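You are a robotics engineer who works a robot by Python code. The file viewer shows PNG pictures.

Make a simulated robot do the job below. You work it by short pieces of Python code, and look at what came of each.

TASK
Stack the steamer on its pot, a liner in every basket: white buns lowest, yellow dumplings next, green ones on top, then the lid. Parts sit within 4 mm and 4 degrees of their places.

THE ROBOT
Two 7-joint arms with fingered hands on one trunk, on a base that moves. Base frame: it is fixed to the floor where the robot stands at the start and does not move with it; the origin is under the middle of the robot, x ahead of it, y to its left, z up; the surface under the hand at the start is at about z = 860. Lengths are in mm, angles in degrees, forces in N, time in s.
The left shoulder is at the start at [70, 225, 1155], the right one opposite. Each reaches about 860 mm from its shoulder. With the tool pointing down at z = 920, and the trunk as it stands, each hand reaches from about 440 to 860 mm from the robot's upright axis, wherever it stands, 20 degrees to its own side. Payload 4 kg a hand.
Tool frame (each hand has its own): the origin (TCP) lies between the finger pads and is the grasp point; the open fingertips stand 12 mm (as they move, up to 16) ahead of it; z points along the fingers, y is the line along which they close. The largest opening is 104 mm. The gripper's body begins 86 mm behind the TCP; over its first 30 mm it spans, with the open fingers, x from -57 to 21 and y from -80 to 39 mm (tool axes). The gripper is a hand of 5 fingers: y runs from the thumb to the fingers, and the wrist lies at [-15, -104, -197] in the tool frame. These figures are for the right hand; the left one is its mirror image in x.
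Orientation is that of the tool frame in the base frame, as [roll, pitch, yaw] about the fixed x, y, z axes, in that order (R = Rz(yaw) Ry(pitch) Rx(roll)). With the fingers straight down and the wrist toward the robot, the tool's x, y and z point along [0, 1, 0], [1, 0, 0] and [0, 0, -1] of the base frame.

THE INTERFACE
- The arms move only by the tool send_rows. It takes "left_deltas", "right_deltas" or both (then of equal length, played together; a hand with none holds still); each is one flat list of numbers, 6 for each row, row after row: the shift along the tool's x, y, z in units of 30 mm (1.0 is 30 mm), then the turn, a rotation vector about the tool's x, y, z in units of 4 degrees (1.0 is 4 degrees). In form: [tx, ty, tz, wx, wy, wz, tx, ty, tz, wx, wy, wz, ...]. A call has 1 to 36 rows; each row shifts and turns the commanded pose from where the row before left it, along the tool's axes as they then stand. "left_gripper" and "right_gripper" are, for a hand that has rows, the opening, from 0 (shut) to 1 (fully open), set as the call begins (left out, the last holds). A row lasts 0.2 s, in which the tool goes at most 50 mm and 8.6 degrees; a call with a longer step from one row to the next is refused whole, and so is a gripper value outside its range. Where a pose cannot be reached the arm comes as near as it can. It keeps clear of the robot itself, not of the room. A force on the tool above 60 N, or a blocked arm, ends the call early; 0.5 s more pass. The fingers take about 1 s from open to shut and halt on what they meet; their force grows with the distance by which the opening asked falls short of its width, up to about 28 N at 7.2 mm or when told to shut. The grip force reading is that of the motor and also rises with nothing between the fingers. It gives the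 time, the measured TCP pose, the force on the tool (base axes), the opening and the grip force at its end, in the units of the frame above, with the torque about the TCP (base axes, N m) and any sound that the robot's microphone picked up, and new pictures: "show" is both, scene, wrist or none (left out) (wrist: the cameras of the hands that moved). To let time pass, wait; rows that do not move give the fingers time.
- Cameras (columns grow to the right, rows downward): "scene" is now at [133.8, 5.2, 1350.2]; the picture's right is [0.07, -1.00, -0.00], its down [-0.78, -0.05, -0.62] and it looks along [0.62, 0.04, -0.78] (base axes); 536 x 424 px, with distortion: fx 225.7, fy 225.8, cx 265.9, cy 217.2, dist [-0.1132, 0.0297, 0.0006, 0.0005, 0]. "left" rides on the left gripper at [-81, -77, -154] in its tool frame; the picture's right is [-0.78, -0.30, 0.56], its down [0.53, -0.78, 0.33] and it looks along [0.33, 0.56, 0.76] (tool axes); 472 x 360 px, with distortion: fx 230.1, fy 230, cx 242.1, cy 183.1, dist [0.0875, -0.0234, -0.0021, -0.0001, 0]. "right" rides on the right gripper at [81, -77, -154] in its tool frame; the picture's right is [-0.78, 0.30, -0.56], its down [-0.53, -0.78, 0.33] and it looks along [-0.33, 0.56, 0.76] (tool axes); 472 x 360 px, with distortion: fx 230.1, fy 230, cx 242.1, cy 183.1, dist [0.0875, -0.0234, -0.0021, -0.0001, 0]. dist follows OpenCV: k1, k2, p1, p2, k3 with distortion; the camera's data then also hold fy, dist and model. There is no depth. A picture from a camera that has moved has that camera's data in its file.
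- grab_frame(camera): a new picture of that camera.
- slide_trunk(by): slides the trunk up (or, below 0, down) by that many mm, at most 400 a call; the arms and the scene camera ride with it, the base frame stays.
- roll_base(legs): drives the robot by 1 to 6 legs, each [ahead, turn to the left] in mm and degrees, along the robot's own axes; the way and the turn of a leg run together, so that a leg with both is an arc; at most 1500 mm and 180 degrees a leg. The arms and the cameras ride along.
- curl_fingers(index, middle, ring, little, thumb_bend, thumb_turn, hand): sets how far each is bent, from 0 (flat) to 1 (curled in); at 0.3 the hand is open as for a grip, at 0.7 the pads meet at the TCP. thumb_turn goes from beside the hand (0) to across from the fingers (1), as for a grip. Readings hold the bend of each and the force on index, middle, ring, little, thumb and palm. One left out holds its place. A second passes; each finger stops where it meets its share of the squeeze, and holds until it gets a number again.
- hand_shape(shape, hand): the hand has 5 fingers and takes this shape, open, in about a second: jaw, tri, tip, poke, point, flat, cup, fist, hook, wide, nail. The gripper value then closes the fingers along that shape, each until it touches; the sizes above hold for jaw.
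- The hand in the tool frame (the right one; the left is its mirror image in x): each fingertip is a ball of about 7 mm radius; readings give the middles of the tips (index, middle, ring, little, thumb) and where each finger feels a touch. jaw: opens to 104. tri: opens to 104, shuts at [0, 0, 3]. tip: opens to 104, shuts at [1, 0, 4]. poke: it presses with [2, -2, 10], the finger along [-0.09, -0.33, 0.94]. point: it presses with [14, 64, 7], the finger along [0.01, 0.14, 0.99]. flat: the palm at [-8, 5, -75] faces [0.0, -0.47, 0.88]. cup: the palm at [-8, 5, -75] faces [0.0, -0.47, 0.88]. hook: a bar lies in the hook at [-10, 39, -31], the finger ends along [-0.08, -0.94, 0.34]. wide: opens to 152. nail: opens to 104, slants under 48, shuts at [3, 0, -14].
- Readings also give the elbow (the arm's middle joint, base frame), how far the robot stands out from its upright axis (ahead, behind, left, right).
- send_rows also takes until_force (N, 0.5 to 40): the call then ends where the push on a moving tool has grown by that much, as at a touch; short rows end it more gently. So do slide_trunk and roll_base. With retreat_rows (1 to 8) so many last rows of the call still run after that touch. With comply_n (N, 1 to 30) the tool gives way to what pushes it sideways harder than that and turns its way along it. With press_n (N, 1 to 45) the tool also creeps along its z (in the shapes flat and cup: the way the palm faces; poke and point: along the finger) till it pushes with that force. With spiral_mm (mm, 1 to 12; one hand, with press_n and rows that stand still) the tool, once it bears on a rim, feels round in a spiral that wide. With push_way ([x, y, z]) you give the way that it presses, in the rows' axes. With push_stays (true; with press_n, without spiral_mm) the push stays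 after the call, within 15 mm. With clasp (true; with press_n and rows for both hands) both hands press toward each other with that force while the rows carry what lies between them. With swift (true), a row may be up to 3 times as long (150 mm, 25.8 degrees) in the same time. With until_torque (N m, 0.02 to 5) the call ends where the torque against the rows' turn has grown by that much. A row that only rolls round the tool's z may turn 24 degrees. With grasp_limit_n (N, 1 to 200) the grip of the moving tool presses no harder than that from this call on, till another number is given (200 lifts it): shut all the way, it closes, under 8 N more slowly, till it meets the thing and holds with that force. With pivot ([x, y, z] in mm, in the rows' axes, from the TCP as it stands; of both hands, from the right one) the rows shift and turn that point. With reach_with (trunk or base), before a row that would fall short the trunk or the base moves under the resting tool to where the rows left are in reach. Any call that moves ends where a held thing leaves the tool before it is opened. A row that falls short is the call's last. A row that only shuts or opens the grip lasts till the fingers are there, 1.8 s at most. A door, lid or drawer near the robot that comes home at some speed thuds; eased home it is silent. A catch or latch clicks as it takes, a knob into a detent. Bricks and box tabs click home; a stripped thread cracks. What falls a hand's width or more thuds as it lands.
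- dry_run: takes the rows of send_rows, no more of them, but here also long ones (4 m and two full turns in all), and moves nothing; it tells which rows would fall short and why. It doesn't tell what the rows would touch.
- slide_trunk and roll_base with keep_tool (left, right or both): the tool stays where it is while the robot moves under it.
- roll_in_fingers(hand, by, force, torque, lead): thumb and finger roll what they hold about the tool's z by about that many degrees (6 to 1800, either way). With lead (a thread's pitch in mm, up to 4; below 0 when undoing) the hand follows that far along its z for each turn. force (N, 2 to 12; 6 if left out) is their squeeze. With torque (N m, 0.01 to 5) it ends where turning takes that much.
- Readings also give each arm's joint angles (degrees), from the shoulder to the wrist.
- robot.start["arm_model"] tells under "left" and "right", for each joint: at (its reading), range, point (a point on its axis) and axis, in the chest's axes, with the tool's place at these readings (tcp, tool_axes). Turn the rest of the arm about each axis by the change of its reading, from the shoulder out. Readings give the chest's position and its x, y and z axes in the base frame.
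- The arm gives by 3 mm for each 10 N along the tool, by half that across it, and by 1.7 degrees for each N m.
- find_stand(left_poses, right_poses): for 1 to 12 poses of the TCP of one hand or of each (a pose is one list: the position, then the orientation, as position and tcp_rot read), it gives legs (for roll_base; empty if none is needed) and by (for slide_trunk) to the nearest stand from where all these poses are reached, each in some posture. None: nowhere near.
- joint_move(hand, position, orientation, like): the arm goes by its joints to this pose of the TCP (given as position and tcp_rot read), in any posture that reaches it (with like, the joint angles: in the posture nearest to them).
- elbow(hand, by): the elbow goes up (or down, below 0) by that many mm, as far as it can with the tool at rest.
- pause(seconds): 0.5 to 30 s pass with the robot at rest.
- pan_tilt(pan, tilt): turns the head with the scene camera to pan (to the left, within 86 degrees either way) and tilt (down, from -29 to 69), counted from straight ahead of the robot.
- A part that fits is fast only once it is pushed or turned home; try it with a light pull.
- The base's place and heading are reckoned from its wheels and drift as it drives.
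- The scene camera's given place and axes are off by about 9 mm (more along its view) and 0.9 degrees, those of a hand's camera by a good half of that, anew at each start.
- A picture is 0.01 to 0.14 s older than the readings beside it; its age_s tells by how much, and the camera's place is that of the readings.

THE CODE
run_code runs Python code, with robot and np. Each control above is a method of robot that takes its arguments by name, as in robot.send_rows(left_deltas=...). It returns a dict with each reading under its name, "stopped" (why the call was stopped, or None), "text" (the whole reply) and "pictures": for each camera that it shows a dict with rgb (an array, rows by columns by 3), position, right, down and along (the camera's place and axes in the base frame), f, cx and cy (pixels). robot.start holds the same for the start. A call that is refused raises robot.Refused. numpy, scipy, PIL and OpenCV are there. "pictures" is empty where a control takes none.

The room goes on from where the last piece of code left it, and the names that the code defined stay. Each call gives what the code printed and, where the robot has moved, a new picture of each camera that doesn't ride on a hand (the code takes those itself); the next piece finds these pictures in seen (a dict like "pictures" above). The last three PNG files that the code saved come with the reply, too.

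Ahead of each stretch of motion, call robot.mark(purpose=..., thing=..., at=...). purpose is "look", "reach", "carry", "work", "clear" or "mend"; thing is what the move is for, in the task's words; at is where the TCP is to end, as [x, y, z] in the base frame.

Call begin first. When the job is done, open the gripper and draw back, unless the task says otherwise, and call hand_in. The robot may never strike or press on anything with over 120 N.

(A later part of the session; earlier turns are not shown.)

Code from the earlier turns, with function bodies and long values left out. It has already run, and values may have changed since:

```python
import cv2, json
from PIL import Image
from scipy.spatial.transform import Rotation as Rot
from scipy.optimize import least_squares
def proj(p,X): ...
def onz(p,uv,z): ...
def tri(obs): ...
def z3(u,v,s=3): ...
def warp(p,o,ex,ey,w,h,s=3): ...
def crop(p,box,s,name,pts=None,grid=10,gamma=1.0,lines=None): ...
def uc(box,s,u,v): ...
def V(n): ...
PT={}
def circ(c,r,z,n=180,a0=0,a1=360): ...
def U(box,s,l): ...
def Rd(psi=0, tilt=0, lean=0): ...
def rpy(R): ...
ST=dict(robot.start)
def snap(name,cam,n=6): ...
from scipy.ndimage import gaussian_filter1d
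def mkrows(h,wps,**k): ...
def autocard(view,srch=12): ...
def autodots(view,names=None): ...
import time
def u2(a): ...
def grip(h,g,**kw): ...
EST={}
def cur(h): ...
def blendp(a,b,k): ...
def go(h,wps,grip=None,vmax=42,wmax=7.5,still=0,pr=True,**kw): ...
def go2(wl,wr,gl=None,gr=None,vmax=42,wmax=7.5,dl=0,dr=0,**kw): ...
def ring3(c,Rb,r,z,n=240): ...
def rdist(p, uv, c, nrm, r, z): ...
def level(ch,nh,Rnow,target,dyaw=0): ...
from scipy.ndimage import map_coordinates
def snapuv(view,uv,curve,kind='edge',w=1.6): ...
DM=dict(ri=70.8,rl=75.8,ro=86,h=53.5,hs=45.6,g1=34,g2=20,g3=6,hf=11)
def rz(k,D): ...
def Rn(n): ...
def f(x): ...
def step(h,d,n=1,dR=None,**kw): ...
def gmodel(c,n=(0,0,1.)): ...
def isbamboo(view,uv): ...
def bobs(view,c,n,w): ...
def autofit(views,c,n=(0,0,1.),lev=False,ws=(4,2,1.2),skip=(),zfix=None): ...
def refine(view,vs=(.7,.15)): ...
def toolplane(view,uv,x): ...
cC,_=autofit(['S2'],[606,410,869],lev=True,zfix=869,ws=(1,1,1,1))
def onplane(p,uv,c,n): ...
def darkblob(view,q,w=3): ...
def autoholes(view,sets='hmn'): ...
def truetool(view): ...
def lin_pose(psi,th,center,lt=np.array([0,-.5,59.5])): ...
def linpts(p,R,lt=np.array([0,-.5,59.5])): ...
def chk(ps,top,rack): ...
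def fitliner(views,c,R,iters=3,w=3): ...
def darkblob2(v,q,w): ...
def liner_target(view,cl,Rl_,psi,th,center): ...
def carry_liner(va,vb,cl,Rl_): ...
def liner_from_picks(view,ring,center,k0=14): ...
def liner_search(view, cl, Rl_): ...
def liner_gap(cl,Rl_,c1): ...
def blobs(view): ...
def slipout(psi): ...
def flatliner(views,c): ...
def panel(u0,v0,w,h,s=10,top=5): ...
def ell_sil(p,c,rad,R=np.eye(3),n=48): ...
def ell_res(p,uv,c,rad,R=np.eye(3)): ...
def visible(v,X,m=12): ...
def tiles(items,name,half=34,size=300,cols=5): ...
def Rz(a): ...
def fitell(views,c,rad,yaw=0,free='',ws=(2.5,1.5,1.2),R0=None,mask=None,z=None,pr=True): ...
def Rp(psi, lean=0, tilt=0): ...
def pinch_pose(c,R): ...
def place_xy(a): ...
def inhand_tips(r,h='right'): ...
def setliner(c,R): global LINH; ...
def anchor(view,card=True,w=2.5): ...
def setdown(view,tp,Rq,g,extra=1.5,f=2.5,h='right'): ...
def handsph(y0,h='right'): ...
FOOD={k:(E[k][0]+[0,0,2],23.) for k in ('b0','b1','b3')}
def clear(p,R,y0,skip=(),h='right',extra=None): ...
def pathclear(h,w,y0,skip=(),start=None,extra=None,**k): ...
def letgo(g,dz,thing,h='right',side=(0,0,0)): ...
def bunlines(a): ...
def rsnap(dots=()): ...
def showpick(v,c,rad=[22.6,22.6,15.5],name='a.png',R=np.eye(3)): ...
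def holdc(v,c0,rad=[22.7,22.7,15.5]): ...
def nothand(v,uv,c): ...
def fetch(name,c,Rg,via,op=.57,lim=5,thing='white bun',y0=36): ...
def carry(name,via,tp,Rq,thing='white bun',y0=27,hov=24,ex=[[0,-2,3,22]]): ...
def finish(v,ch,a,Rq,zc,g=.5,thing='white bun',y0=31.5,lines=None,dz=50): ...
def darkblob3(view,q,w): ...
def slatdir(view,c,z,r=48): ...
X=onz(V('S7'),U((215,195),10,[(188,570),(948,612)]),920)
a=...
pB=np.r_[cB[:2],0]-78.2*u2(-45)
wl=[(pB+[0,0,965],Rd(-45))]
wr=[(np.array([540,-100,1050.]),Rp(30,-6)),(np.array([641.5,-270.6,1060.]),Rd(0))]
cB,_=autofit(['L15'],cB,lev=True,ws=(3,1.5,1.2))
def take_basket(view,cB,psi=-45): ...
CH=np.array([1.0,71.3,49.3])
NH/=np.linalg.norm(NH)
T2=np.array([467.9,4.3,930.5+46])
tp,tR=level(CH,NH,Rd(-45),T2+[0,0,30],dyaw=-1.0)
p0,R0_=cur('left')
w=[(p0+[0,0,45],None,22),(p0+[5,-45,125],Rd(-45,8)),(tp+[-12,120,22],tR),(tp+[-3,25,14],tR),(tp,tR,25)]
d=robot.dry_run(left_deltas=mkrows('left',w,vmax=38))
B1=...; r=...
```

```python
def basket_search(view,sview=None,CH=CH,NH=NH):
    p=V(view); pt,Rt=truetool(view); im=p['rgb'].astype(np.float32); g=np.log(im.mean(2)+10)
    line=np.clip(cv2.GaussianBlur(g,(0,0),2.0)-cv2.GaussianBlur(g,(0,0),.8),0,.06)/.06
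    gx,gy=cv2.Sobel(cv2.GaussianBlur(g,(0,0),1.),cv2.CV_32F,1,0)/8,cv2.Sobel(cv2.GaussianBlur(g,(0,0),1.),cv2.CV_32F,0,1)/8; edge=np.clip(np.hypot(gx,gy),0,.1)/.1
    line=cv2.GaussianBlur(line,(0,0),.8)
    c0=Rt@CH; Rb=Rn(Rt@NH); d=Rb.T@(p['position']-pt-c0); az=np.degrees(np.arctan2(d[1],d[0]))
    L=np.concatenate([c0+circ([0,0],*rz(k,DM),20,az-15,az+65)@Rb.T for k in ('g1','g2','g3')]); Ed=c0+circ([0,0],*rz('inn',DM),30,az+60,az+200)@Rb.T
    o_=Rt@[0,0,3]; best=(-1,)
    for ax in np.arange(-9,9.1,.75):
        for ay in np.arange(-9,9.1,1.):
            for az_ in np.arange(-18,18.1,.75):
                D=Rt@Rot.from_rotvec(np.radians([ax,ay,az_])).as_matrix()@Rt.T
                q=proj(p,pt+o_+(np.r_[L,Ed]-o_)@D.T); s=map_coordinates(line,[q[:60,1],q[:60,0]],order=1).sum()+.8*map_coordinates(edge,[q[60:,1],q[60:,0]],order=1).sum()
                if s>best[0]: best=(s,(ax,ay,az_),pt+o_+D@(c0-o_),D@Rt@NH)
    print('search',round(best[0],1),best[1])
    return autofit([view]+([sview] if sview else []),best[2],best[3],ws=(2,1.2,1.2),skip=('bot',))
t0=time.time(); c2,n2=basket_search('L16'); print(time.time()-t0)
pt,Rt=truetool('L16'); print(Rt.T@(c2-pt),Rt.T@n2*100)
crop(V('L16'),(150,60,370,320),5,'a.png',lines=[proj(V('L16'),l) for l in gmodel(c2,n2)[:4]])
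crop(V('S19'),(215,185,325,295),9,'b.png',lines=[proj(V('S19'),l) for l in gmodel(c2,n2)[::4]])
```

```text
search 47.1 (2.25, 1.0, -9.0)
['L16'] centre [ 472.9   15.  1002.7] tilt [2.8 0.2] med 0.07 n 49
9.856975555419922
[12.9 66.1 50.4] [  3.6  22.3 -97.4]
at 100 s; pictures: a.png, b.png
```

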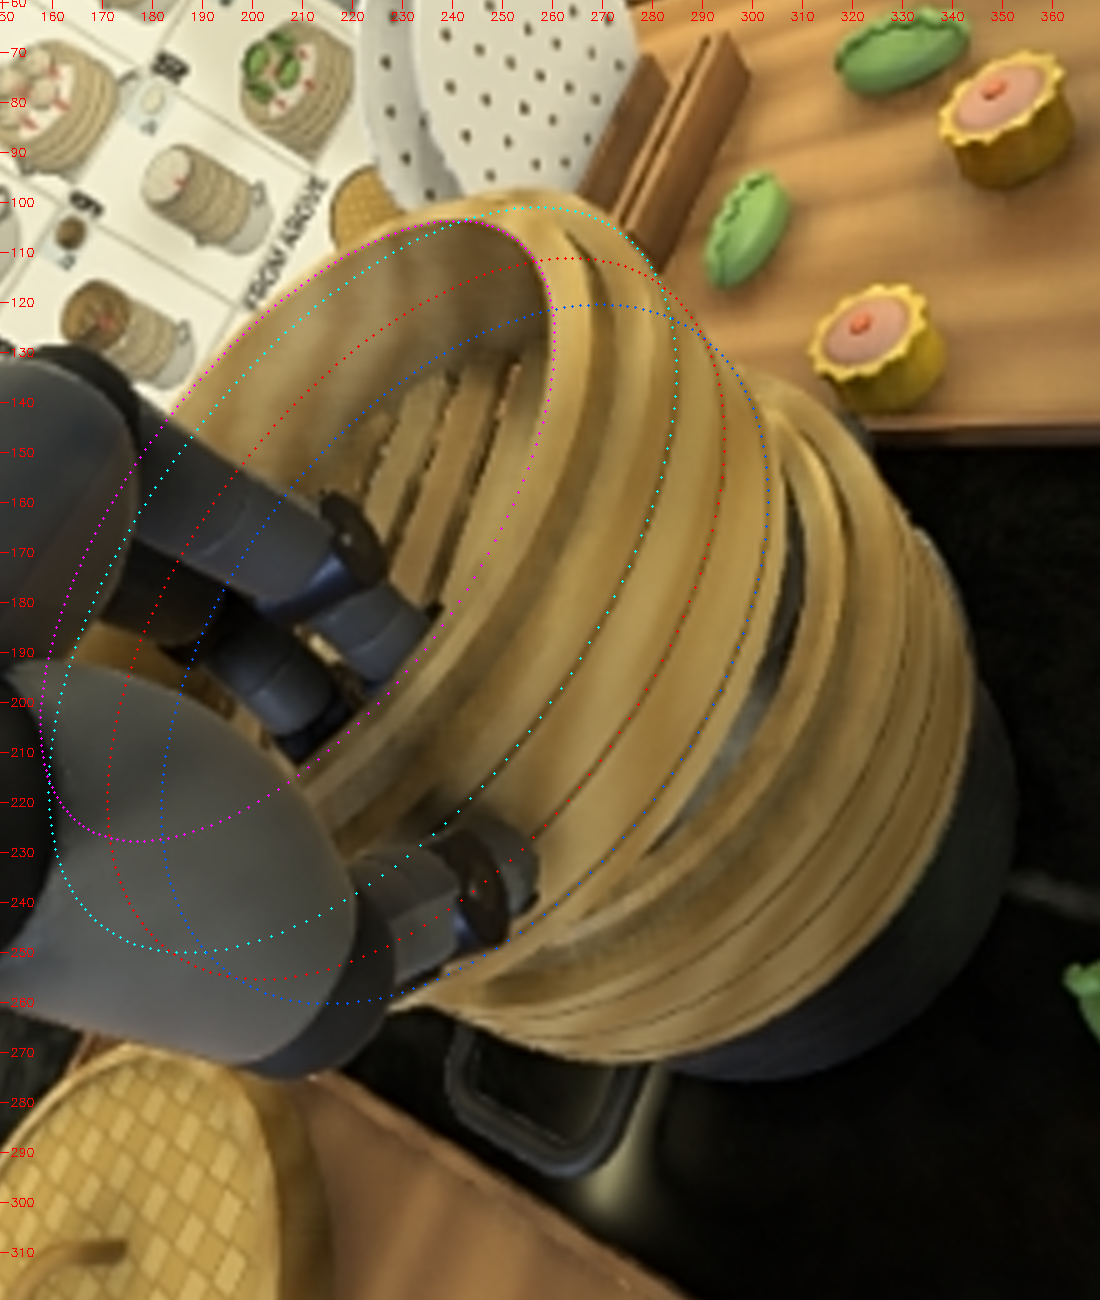

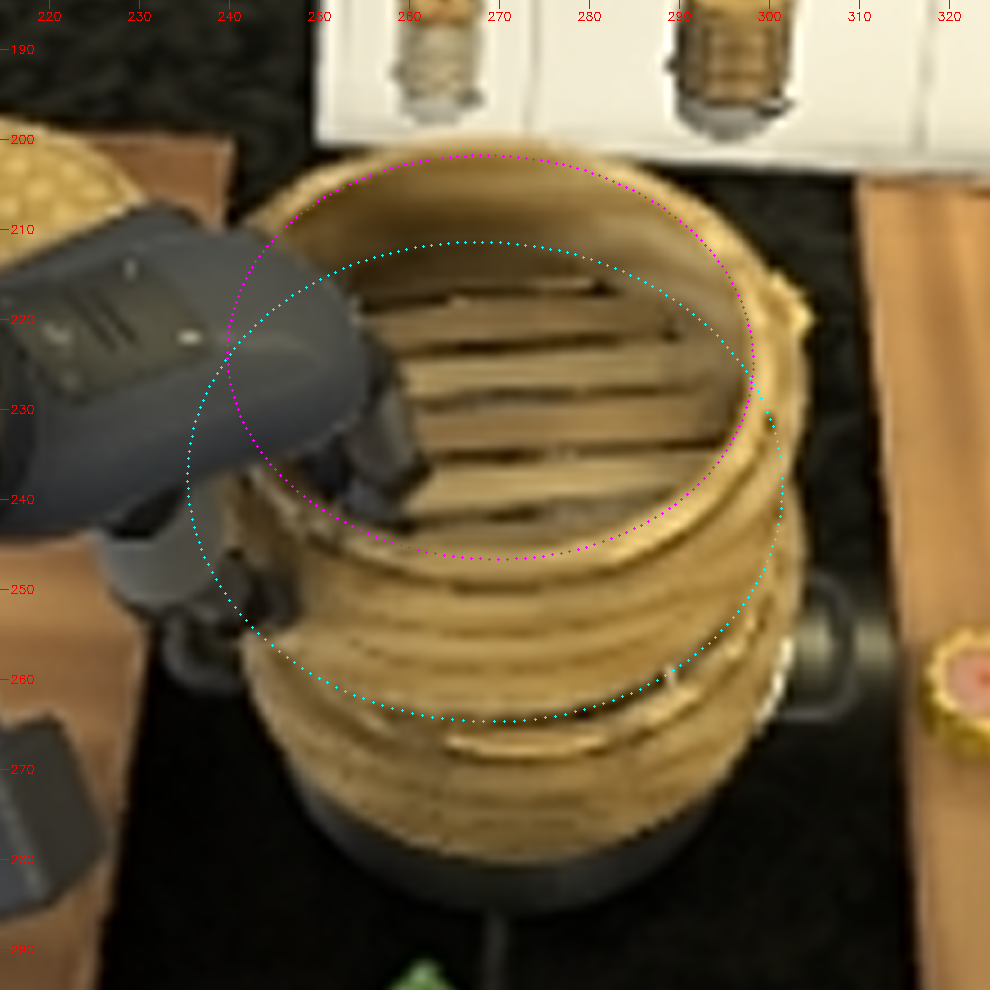

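```python
def slatdir(view,c,z,r=48,n=(0,0,1.),lo=70,hi=110):
    p=V(view); s=2; Rb=Rn(n); c3=np.array([c[0],c[1],z]); im=warp(p,c3+Rb@[r,r,0],Rb@[0,-1,0],Rb@[-1,0,0],2*r,2*r,s).astype(np.float32); g=im.mean(2)
    yy,xx=np.mgrid[:g.shape[0],:g.shape[1]]; X=r-yy/s; Y=r-xx/s
    m=(np.hypot(X,Y)<r)&((im[...,0]-im[...,2])>.2*im[...,0]); m=cv2.erode(cv2.morphologyEx(m.astype(np.uint8),cv2.MORPH_CLOSE,np.ones((9,9))),np.ones((7,7)))>0
    P=np.stack([c[0]+X,c[1]+Y,0*X+z],-1); d=p['position']-P; Q=P+d*(40/d[...,2:]); m&=np.hypot(Q[...,0]-c[0],Q[...,1]-c[1])<67
    g=g-cv2.GaussianBlur(g,(0,0),8); best=[]
    for a in np.arange(lo,hi,.1):
        t=np.round((X*np.sin(np.radians(a))-Y*np.cos(np.radians(a)))[m]*1.0+80).astype(int); k=np.bincount(t); best.append(((np.bincount(t,g[m])**2/np.maximum(k,1)).sum(),a))
    b=np.array(best); return round(b[gaussian_filter1d(b[:,0],4).argmax(),1],1)
yw=slatdir('S19',c2,c2[2]+14,n=n2); print(yw)
def basket_move(view,c,n,yw,T,wantyaw,**kw):
    pt,Rt=truetool(view); EST['left']=blendp(EST['left'],(pt,Rt),.85); ch,nh=Rt.T@(c-pt),Rt.T@n
    tp,tR=level(ch,nh,Rt,T,dyaw=wantyaw-yw); print('move',tp-pt,rpy(tR)); r=go('left',[(tp,tR)],**kw); return ch,nh,r
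ch,nh,r=basket_move('L16',c2,n2,yw,T2+[0,0,13],89.3,vmax=8,wmax=3.5)
def basket_look(i,ch,nh):
    l,s='L%d'%i,'S%d'%(i+3); snap(l,'left'); snap(s,'scene')
    for v in (l,s): autocard(v,8); autodots(v,[k for k in ('siu2','siu3') if k in FOOD]); refine(v)
    c,n=basket_search(l,None,ch,nh); pt,Rt=truetool(l); yw=slatdir(s,c,c[2]+14,n=n); print('in hand',Rt.T@(c-pt),Rt.T@n*100,'yaw',yw,ST['left_finger forces'])
    crop(V(l),(150,60,370,320),4,'a.png',lines=[proj(V(l),q) for q in gmodel(c,n)[:4]])
    return l,c,n,yw
l,c2,n2,yw=basket_look(17,ch,nh)
```

```text
99.8
move [  2.5  -0.1 -16. ] [167.1  -2.1  33.6]
t 101.6 stopped: None
  left [415.0, 60.6, 1023.2] [166.8, -2.0, 33.6] F [0.0, -0.4, -1.9] T [0.09, 0.06, 0.0] w 9.3 gf 22.1 ff [10.7, 10.9, 0.0, 0.0, 21.5, 0.0] elb [194.7, 427.4, 1057.1]
   left_touch [[-9.4, 6.7, 3.0], [11.7, 6.2, 3.3], None, None, [0.8, -7.4, 2.8]]
L17 card matches 22
L17 siu3 [-0.3 -0.2]
L17 adj [0.09, 0.01, 0.2, -0.04, 0.07, -0.01] 23
S20 card matches 56
S20 siu2 [-0.1  0.2]
S20 siu3 [0.1 0.1]
S20 adj [0.01, -0.05, 0.05, 0.01, 0.02, 0.02] 58
search 58.9 (1.5, -3.0, 6.75)
['L17'] centre [459.6  -1.8 988.1] tilt [ 1.6 -1.1] med 0.08 n 53
in hand [ 2.6 66.  52.2] [  4.5  25.8 -96.5] yaw 81.1 [10.7, 10.9, 0.0, 0.0, 21.5, 0.0]
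at 102 s; pictures: scene, a.png
```

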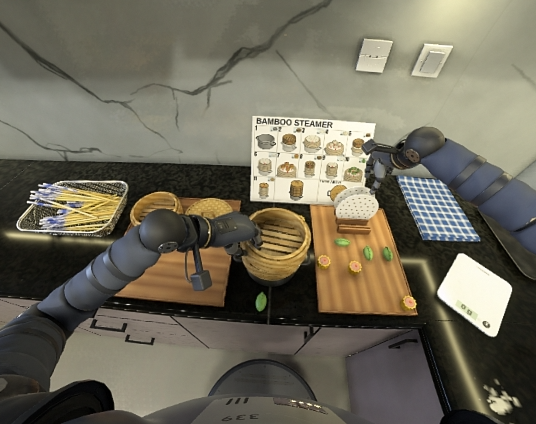

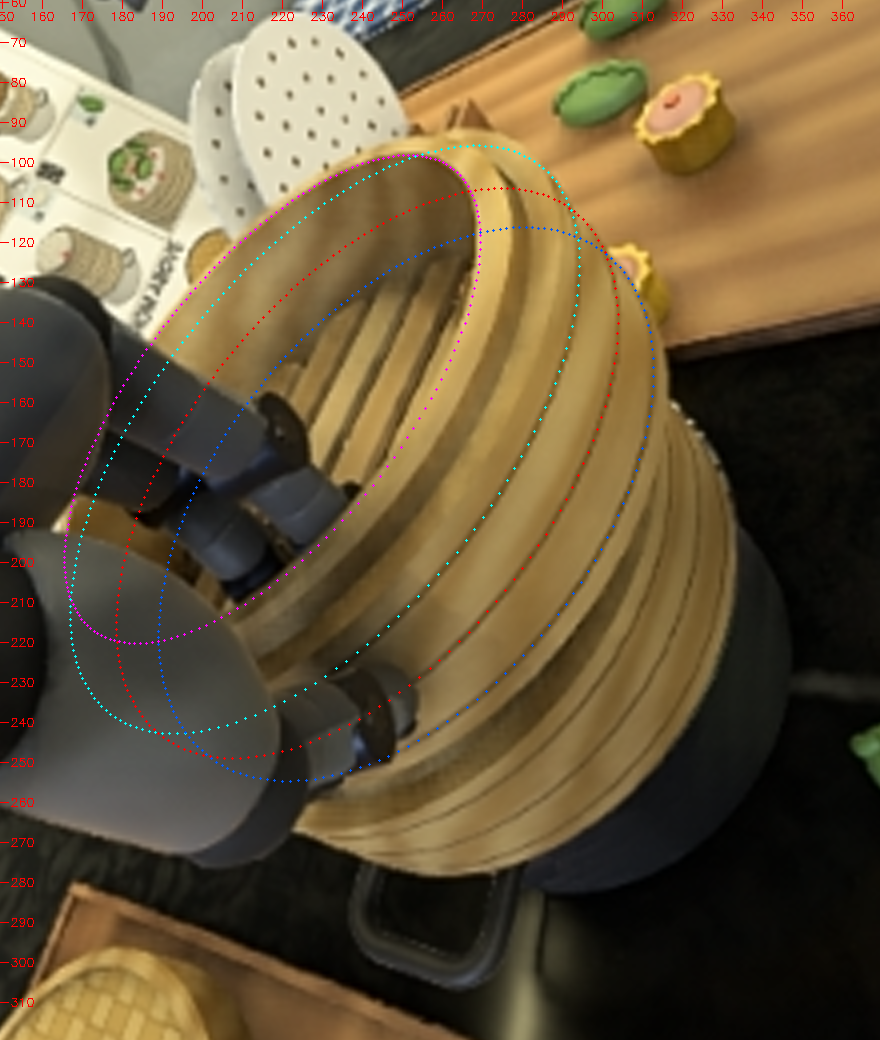

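```python
ch,nh,r=basket_move(l,c2,n2,yw,T2+[0,0,12],88.5,vmax=3,wmax=1.1)
l,c2,n2,yw=basket_look(18,ch,nh)
```

```text
move [-0.2  0.3 -2.1] [165.   -2.6  41.2]
t 103.5 stopped: None
  left [414.0, 60.4, 1022.1] [164.9, -2.7, 40.9] F [0.1, 0.0, -0.7] T [0.1, 0.06, 0.03] w 9.4 gf 22.1 ff [9.8, 11.6, 0.1, 0.1, 21.5, 0.0] elb [182.0, 419.6, 1043.5]
   left_touch [[-7.7, 5.7, 3.8], [11.0, 5.7, 3.4], None, None, [1.4, -6.8, 2.4]]
L18 card matches 26
L18 siu2 [-1.4  0.1]
L18 siu3 [-1.4  0.3]
L18 adj [0.6, 0.12, -0.35, 0.01, 0.16, -0.0] 28
S21 card matches 56
S21 siu2 [-0.   0.2]
S21 siu3 [0.1 0.1]
S21 adj [0.0, -0.06, 0.1, 0.0, 0.01, 0.02] 58
search 58.8 (0.0, 0.0, 1.5)
['L18'] centre [465.7   1.7 988.4] tilt [0.3 0.1] med 0.06 n 51
in hand [-0.2 66.3 53.1] [  5.1  25.9 -96.4] yaw 85.3 [9.8, 11.6, 0.1, 0.1, 21.5, 0.0]
at 104 s; pictures: scene, a.png
```

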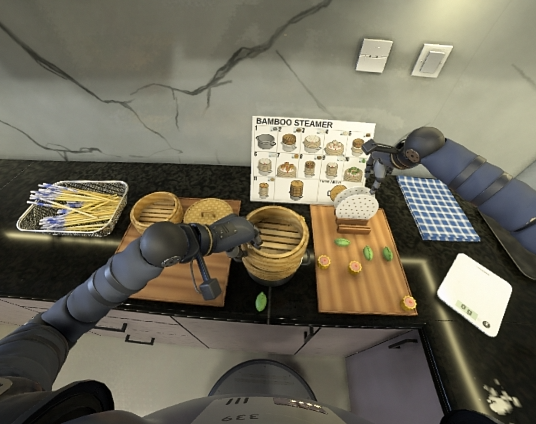

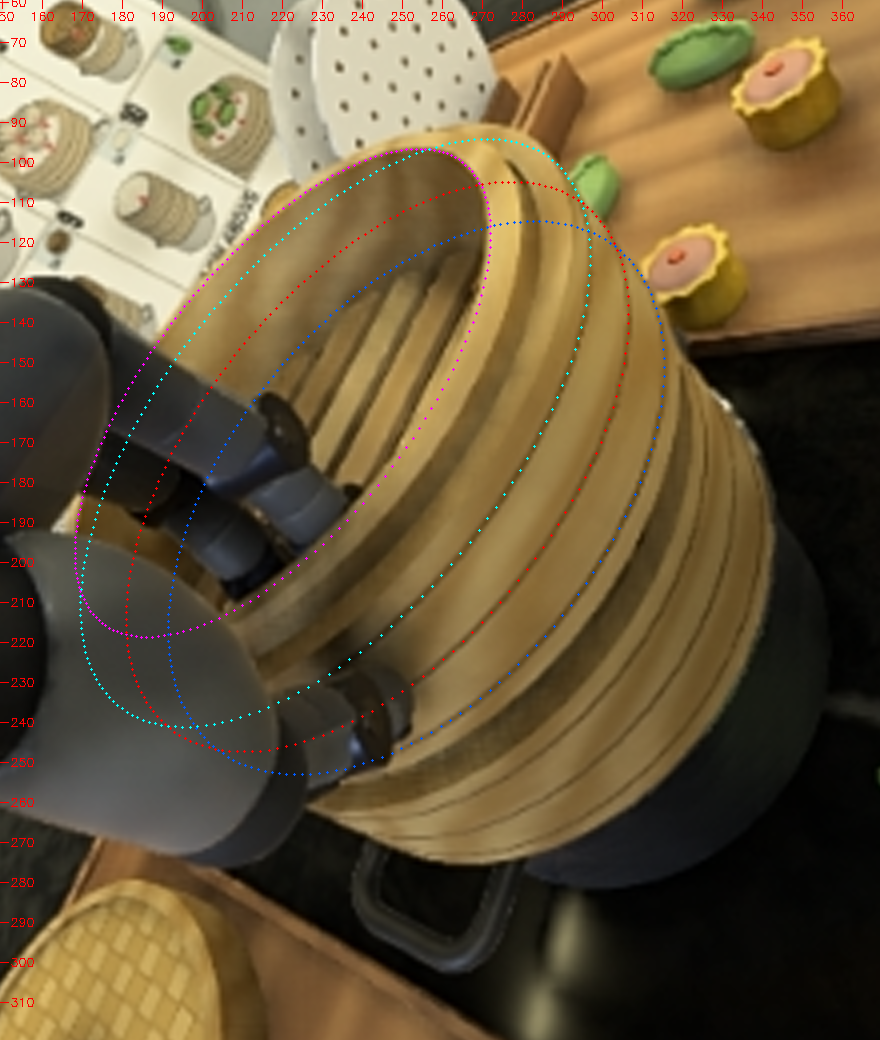

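```python
pt,Rt=truetool(l); EST['left']=blendp(EST['left'],(pt,Rt),.85); ch,nh=Rt.T@(c2-pt),Rt.T@n2
tp,tR=level(ch,nh,Rt,T2+[0.3,0.5,0],dyaw=89.3-yw); print(tp-pt)
r=go('left',[(tp+[0,0,9],tR),(tp+[0,0,-1.5],tR,3.5)],vmax=3,wmax=1.3,until_force=4)
l,c2,n2,yw=basket_look(19,ch,nh)
```

```text
[ -1.6  -0.8 -12.1]
t 105.5 stopped: None
  left [412.7, 59.2, 1007.7] [164.5, -3.0, 44.9] F [0.8, 0.5, 2.2] T [0.06, 0.1, 0.04] w 8.7 gf 21.9 ff [10.2, 10.4, 0.1, 0.0, 20.7, 0.0] elb [166.4, 411.5, 1034.4]
   left_touch [[-7.0, 5.5, 1.7], [11.9, 6.0, 3.4], None, None, [2.4, -8.2, 3.9]]
L19 card matches 30
L19 siu2 [-0.8  0.3]
L19 siu3 [-0.8  0.4]
L19 adj [0.15, -0.33, 0.27, -0.03, 0.18, -0.05] 32
S22 card matches 56
S22 siu2 [-0.1  0.2]
S22 siu3 [0.1 0.1]
S22 adj [0.01, -0.05, 0.06, -0.0, 0.01, 0.01] 58
search 58.6 (-0.75, 0.0, 2.25)
['L19'] centre [465.6   4.  978.3] tilt [-1.5  0.1] med 0.09 n 53
in hand [-2.3 65.6 50.2] [  3.5  24.5 -96.9] yaw 86.9 [10.2, 10.4, 0.1, 0.0, 20.7, 0.0]
at 105 s; pictures: scene, a.png
```

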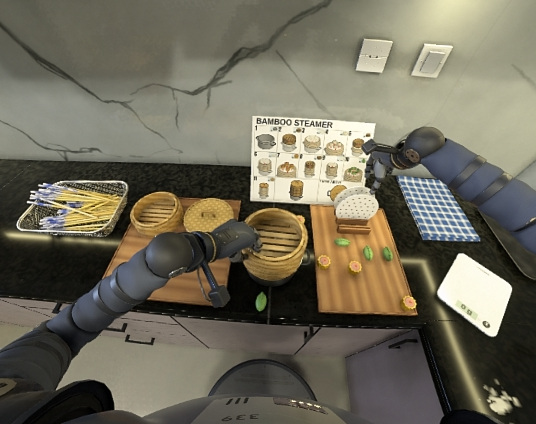

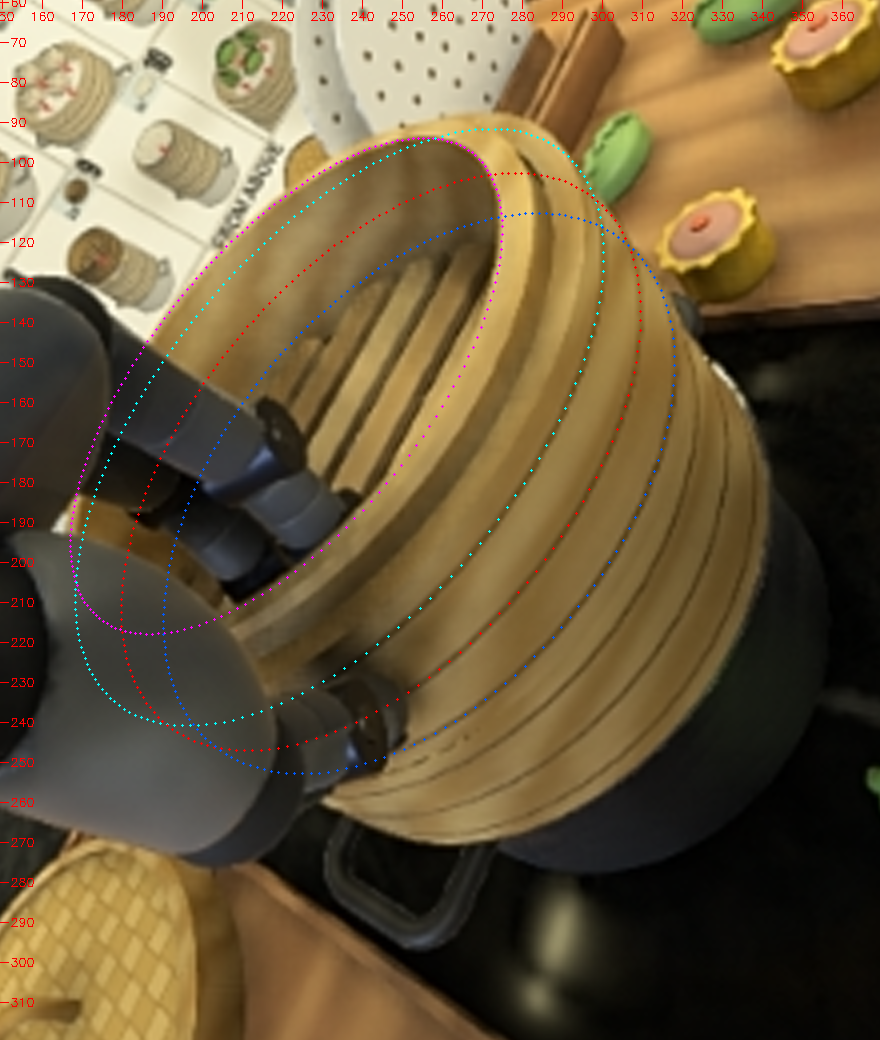

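```python
pt,Rt=truetool(l); EST['left']=blendp(EST['left'],(pt,Rt),.9); ch,nh=Rt.T@(c2-pt),Rt.T@n2
tp,tR=level(ch,nh,Rt,[468.0,4.6,977.3],dyaw=3.2); print(tp-pt)
robot.mark(purpose='work',thing='second basket',at=tp.tolist())
r=go('left',[(tp,tR)],vmax=2.5,wmax=1.5,until_force=6)
l,c2,n2,yw=basket_look(20,ch,nh)
```

```text
[ 0.3 -2.5  0.5]
t 106.8 stopped: None
  left [413.4, 56.7, 1008.5] [165.6, -2.6, 48.0] F [1.1, 1.7, 1.0] T [0.04, 0.09, 0.04] w 7.9 gf 22.0 ff [10.5, 11.4, 0.1, 0.0, 21.2, 0.0] elb [172.1, 399.5, 1026.5]
   left_touch [[-7.0, 4.9, 2.6], [4.8, 5.8, 3.1], None, None, [1.6, -8.0, 3.3]]
L20 card matches 35
L20 siu2 [ 0.6 -0.6]
L20 siu3 [ 0.7 -0.7]
L20 adj [-0.18, 0.42, 0.85, -0.01, 0.0, -0.03] 37
S23 card matches 57
S23 siu2 [-0.2  0.1]
S23 siu3 [0.  0.1]
S23 adj [0.04, -0.05, -0.01, 0.0, 0.02, 0.02] 59
search 60.6 (-0.75, 0.0, 2.25)
['L20'] centre [466.4   2.4 977.8] tilt [-0.9 -0.4] med 0.09 n 53
in hand [-5.1 65.9 49.2] [  2.7  23.6 -97.1] yaw 87.5 [10.5, 11.4, 0.1, 0.0, 21.2, 0.0]
at 107 s; pictures: scene, a.png
```

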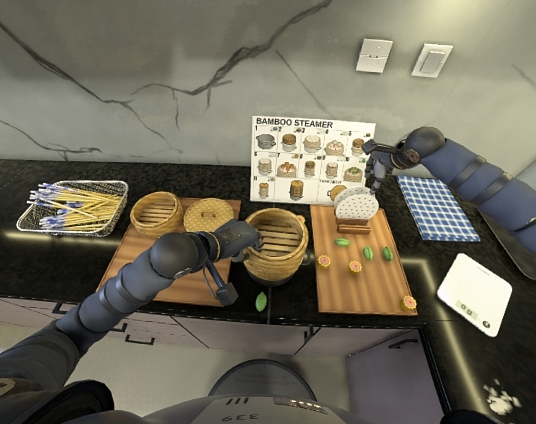

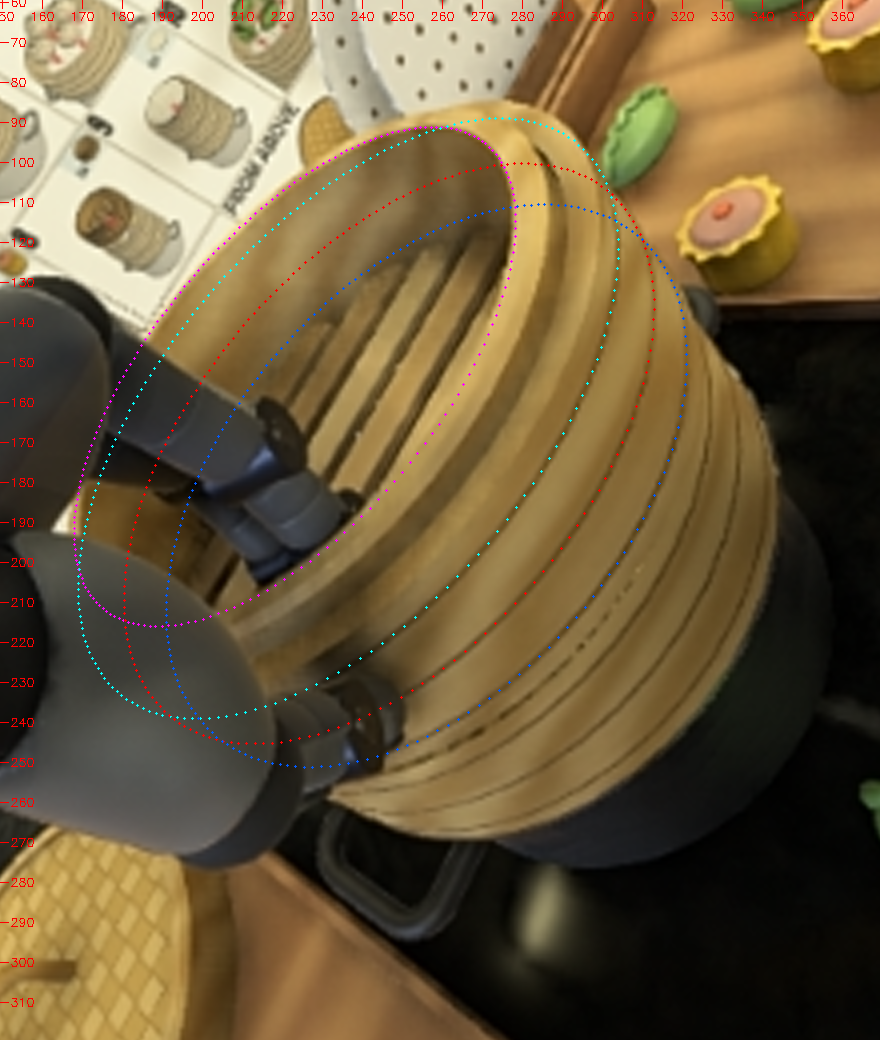

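```python
EST['left']=truetool(l)
robot.mark(purpose='clear',thing='second basket',at=[400,290,1125])
r=grip('left',0.3); p0,R0_=cur('left')
r=go('left',[(p0+[-3,3,55],None,28),(np.array([400,295,1135.]),Rd(-45))],grip=0.34)
snap('L21','left'); snap('S24','scene'); snap('R32','right')
for v in ('L21','S24','R32'): autocard(v,6); autodots(v,['siu1','siu2','siu3'] if v!='L21' else ['siu2']); refine(v)
c2,n2=autofit(['L21','S24'],c2,ws=(2,1.2,1.2),skip=('bot',)); print(slatdir('S24',c2,c2[2]+14),slatdir('L21',c2,c2[2]+14))
def groovefit(view,c,skip=('inn','sh','bot')): return autofit([view],c,lev=True,zfix=c[2],ws=(2,1.2,1.2),skip=skip)
groovefit('L21',np.array([467.3,5.3,930.4])); groovefit('L21',np.r_[c2[:2],978.3]); groovefit('L14',np.array([467.3,5.3,930.4]))
crop(V('L21'),(220,0,420,170),6,'a.png',lines=[proj(V('L21'),l) for l in gmodel(c2,n2)[:4]+gmodel(B1)[1:3]])
crop(V('S24'),(215,185,325,295),9,'b.png',gamma=.8)
```

```text
t 108.3 stopped: None
  left [413.3, 55.4, 1008.8] [166.0, -2.1, 48.0] F [-0.4, -0.2, -0.4] T [-0.03, -0.02, 0.01] w 33.0 gf 0.0 ff [0.0, 0.0, 0.0, 0.0, 0.0, 0.0] elb [174.8, 399.5, 1027.6]
   tips [[-8.4, 21.7, 3.8], [8.4, 22.8, 4.2], [25.3, -6.2, -57.3], [36.9, -8.7, -63.9], [1.3, -24.0, 2.6]]
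t 110.7 stopped: None
  left [401.0, 295.5, 1134.5] [179.6, 0.4, 44.9] F [0.9, 0.0, -0.2] T [0.03, 0.04, 0.01] w 37.3 gf 0.0 ff [0.0, 0.1, 0.1, 0.0, 0.0, 0.0] elb [125.4, 524.0, 1154.6]
L21 card matches 42
L21 siu2 [-4.4 -1.8]
L21 adj [0.24, 0.35, -0.28, 0.12, -0.02, 0.2] 43
S24 card matches 56
S24 siu1 [0.7 0.5]
S24 siu2 [-0. -0.]
S24 siu3 [-0.1 -0.1]
S24 adj [-0.05, -0.03, -0.02, -0.0, 0.01, 0.0] 59
R32 card matches 25
R32 siu1 [-1.  -0.3]
R32 adj [0.95, 0.29, -0.5, 0.01, 0.06, 0.03] 26
['L21', 'S24'] centre [466.6   0.9 977.8] tilt [-0.5  1.1] med 0.06 n 92
87.3 87.4
['L21'] centre [467.3   5.3 930.4] tilt [-0. -0.] med 0.0 n 3
['L21'] centre [466.6   0.9 978.3] tilt [0. 0.] med 0.0 n 3
['L14'] centre [467.3   5.3 930.4] tilt [-0. -0.] med 0.0 n 3
at 111 s; pictures: scene, a.png, b.png
```

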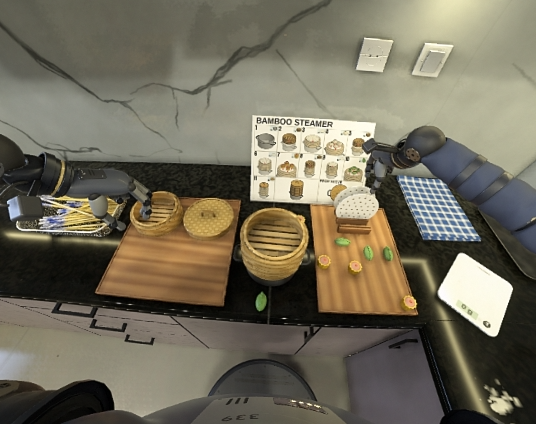

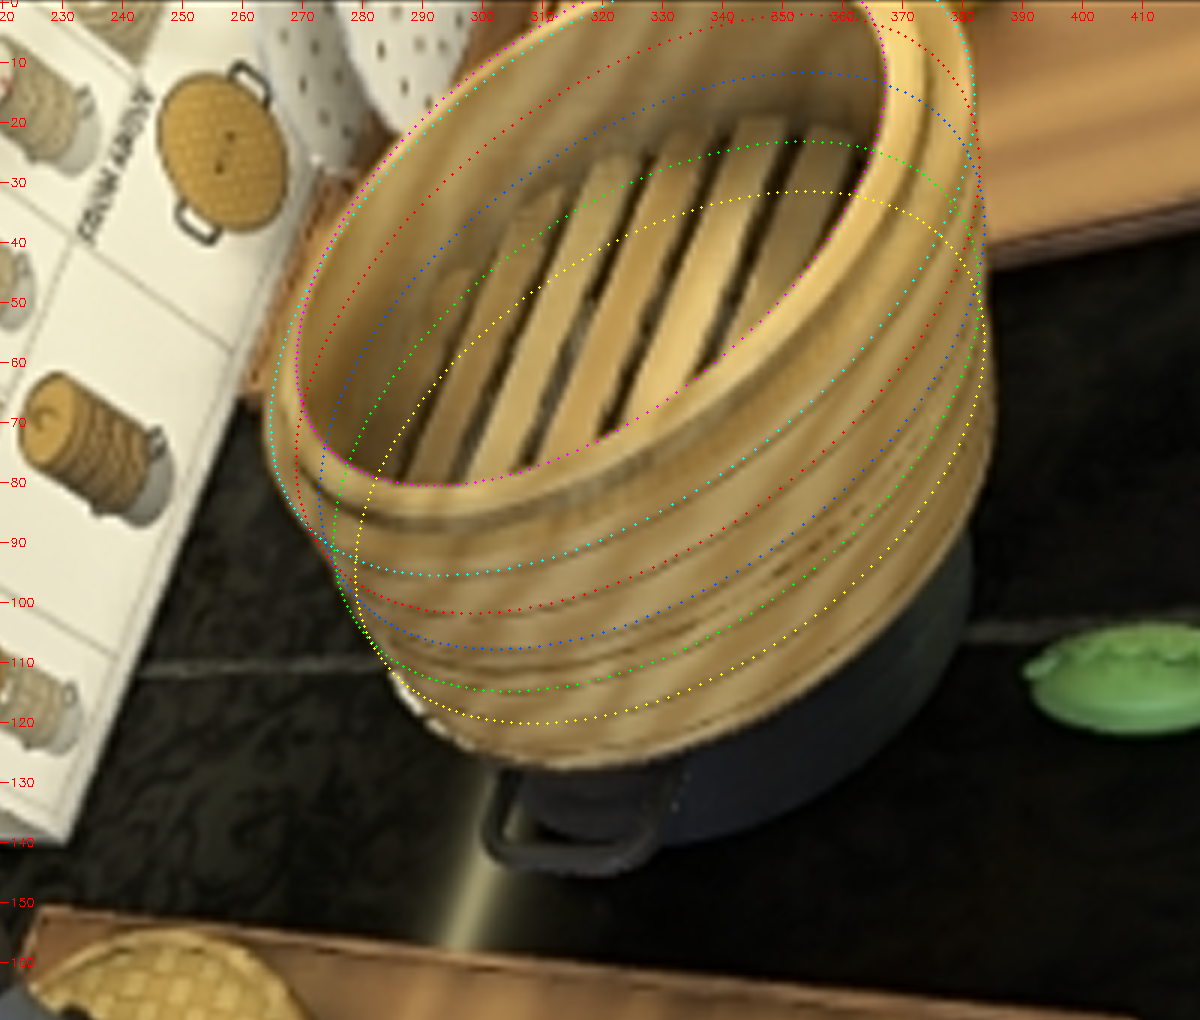

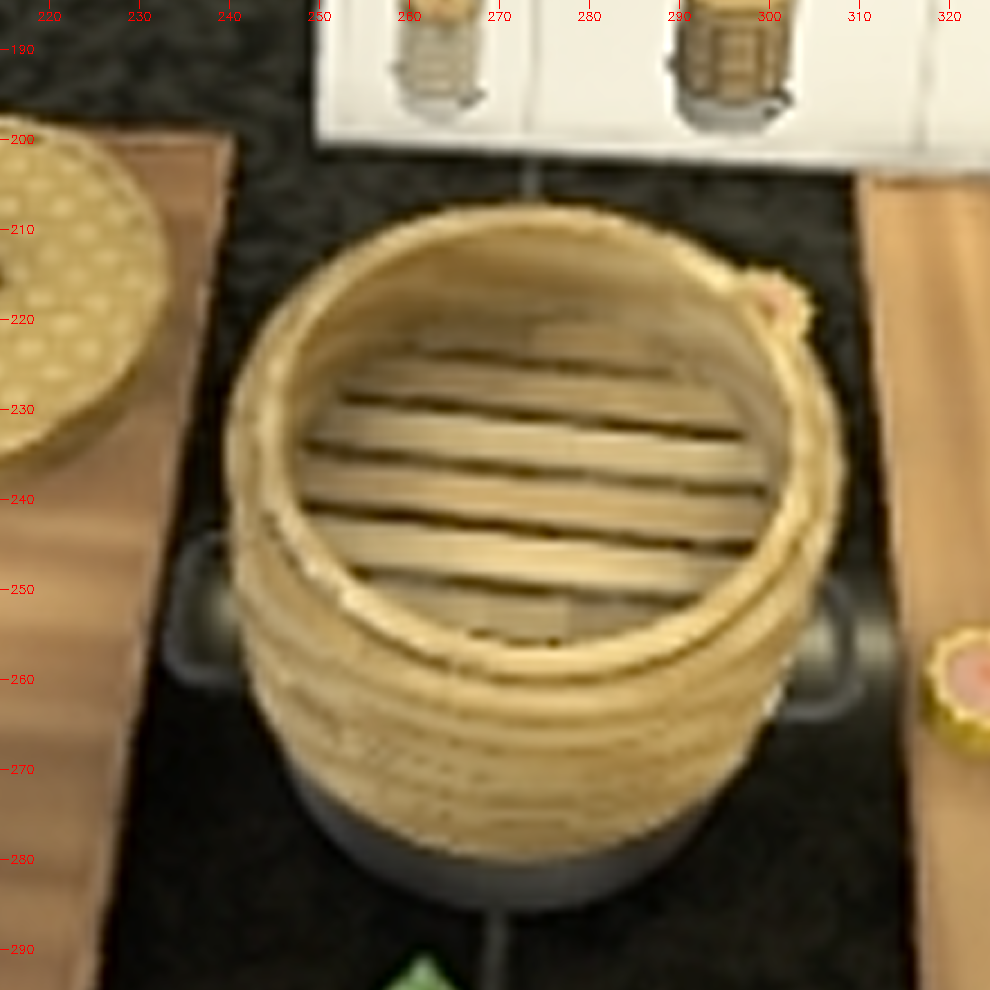

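```python
def groovepts(view,c,a=(-60,60),w=1.3,n=25):
    p=V(view); d=p['position']-c; az=np.degrees(np.arctan2(d[1],d[0])); out=[]
    for k in ('g1','g2','g3'):
        r_,z=rz(k,DM); uv=proj(p,c+circ([0,0],r_,z,n,az+a[0],az+a[1])); uv=uv[isbamboo(view,uv)>=.8]
        if len(uv): out.append((p,snapuv(view,uv,proj(p,ring3(c,np.eye(3),r_,z)),'line',w),r_,z))
    return out
def groovefit(views,c,zs=1e-3,a=(-60,60)):
    c=np.array(c,float); z0=c[2]
    for w in (1.8,1.2):
        ob=[o for v in views for o in groovepts(v,c,a,w)]
        o=least_squares(lambda x:np.concatenate([rdist(p,uv,x,np.array([0,0,1.]),r,z) for p,uv,r,z in ob]+[[(x[2]-z0)*.3/zs]]),c,loss='cauchy',f_scale=.3); c=o.x
    print(views,c,'n',len(o.fun),'med',round(float(np.median(np.abs(o.fun))),2)); return c
for v in ('L14','L16','L18','L20','L21'): groovefit([v],[467.3,5.3,930.4],zs=.05)
groovefit(['R9'],[467.3,5.3,930.4],zs=.05); groovefit(['R9','L14'],[467.3,5.3,930.4],zs=5)
for v in ('L20','L21'):
    for z in (977.4,978.4): groovefit([v],[466.4,2,z],zs=.05)
autofit(['S24'],np.array([466.4,2,978.]),lev=True,zfix=978,ws=(1,1),skip=('bot',)); autofit(['S18'],np.array([467.3,5.3,930.4]),lev=True,zfix=930.4,ws=(1,1),skip=('bot',))
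crop(V('L20'),(220,130,360,285),8,'a.png',gamma=1.2)
```

```text
['L14'] [466.6   5.6 930.4] n 75 med 0.1
['L16'] [466.8   4.8 930.4] n 76 med 0.11
['L18'] [467.3   5.1 930.4] n 76 med 0.1
['L20'] [466.5   3.9 930.4] n 74 med 0.13
['L21'] [466.1   5.  930.4] n 74 med 0.13
['R9'] [469.6   7.1 927.2] n 73 med 0.08
['R9', 'L14'] [467.4   5.  929.4] n 147 med 0.11
['L20'] [465.5   2.3 977.4] n 57 med 0.26
['L20'] [467.9   0.7 974.1] n 58 med 0.06
['L21'] [465.4   3.5 977.4] n 76 med 0.17
['L21'] [464.9   4.2 978.4] n 76 med 0.2
['S24'] centre [466.3   1.5 978. ] tilt [ 0. -0.] med 0.06 n 59
['S18'] centre [468.1   5.1 930.4] tilt [ 0. -0.] med 0.06 n 55
at 111 s; pictures: a.png
```

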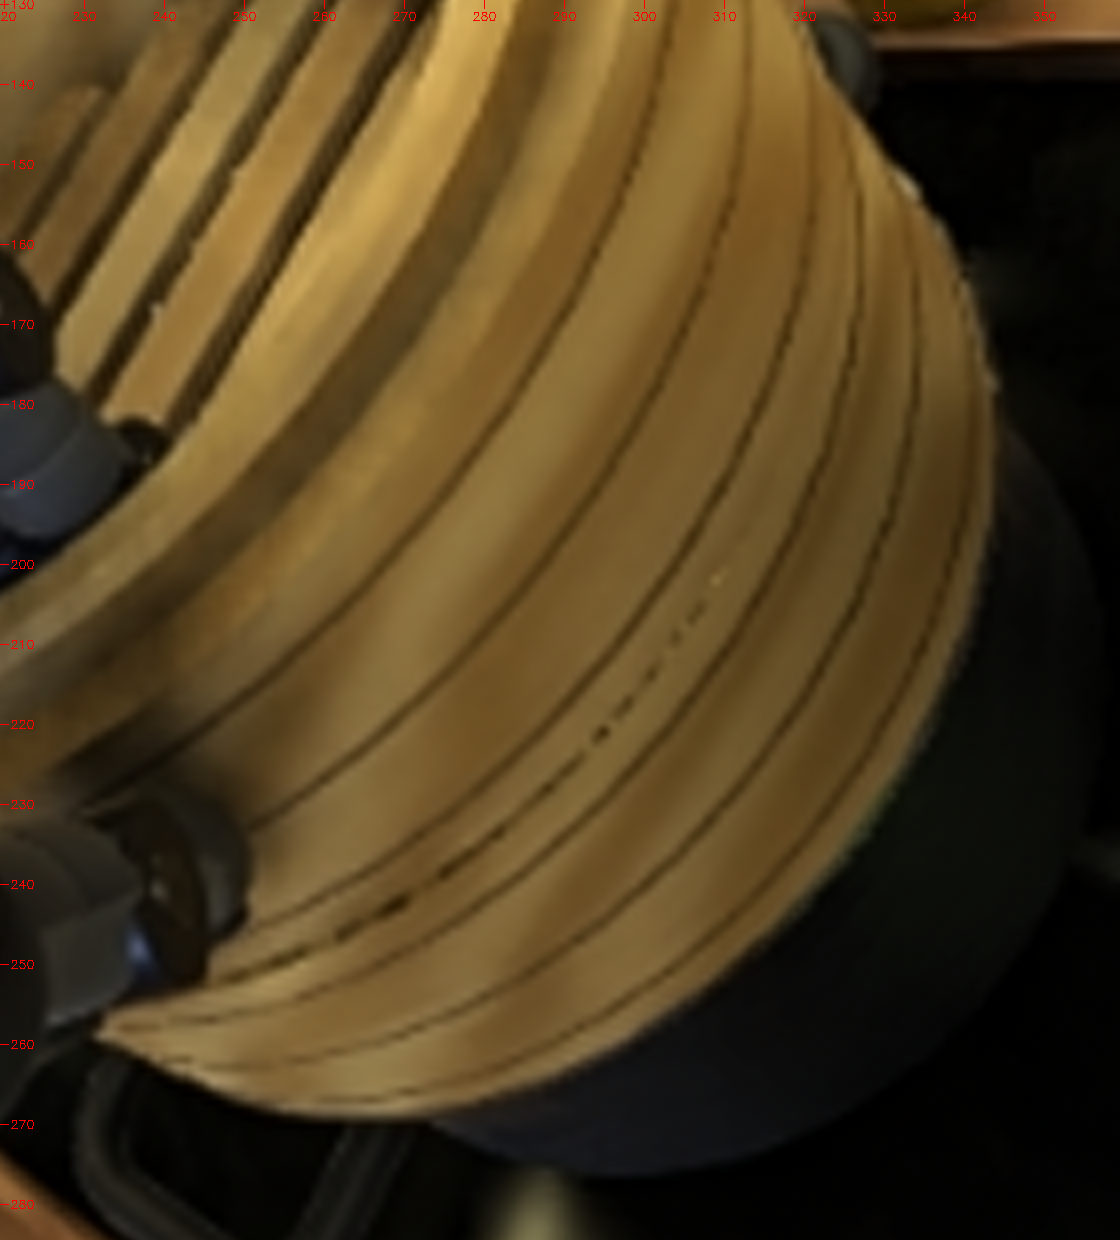

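```python
C2=np.array([466.3,2.2,977.8]); TOP=1031.3
for k in [k for k in FOOD if k.startswith('p')]: FOOD.pop(k)
EST['right']=blendp(EST['right'],truetool('R32'),.8); p0,R0_=cur('right')
robot.mark(purpose='reach',thing='second liner',at=[643,-270.6,997])
r=go('right',[(np.array([642.0,-270.6,1030.]),Rd(0),12),(np.array([642.6,-270.6,997.5]),Rd(0),16)],grip=.15)
print(r['right_fingertips'])
if r['stopped'] is None and max(r['right_finger forces'])<.6: r=grip('right',0.0,grasp_limit_n=20)
snap('R33','right'); autocard('R33',8); refine('R33'); print(truetool('R33')[0])
crop(V('R33'),(80,100,330,300),5,'a.png',pts=proj(V('R33'),[PT[k] for k in PT if k[0] in 'm' and k[1:].isdigit()]),gamma=.8)
```

```text
t 112.4 stopped: None
  right [642.7, -269.0, 996.1] [-179.8, 0.1, 90.3] F [0.5, -0.4, 0.6] T [0.01, 0.01, -0.05] w 19.6 gf 4.4 ff [0.1, 0.0, 0.0, 0.1, 0.0, 0.0] elb [285.9, -466.8, 1207.6]
[[0.5, 12.0, 2.1], [-8.7, -3.6, -48.7], [-25.1, -7.0, -57.4], [-36.9, -7.4, -63.0], [0.9, -13.1, 1.8]]
t 114.1 stopped: None
  right [643.0, -269.1, 996.1] [-179.9, 0.1, 90.3] F [0.3, -0.9, -0.3] T [0.01, -0.05, -0.01] w 0.2 gf 19.8 ff [18.7, 0.1, 0.0, 0.0, 18.5, 0.0] elb [285.9, -466.8, 1207.6]
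   right_touch [[1.3, 1.9, 3.7], None, None, None, [-0.4, -1.3, 2.1]]
   tips [[0.9, 6.0, 3.7], [-9.0, -3.8, -53.2], [-25.2, -6.7, -61.4], [-35.5, -8.1, -65.9], [0.6, -5.9, 2.1]]
R33 card matches 15
R33 adj [0.13, -0.47, -0.42, 0.13, 0.06, -0.03] 15
[ 642.8 -270.3  996.4]
at 114 s; pictures: scene, a.png
```

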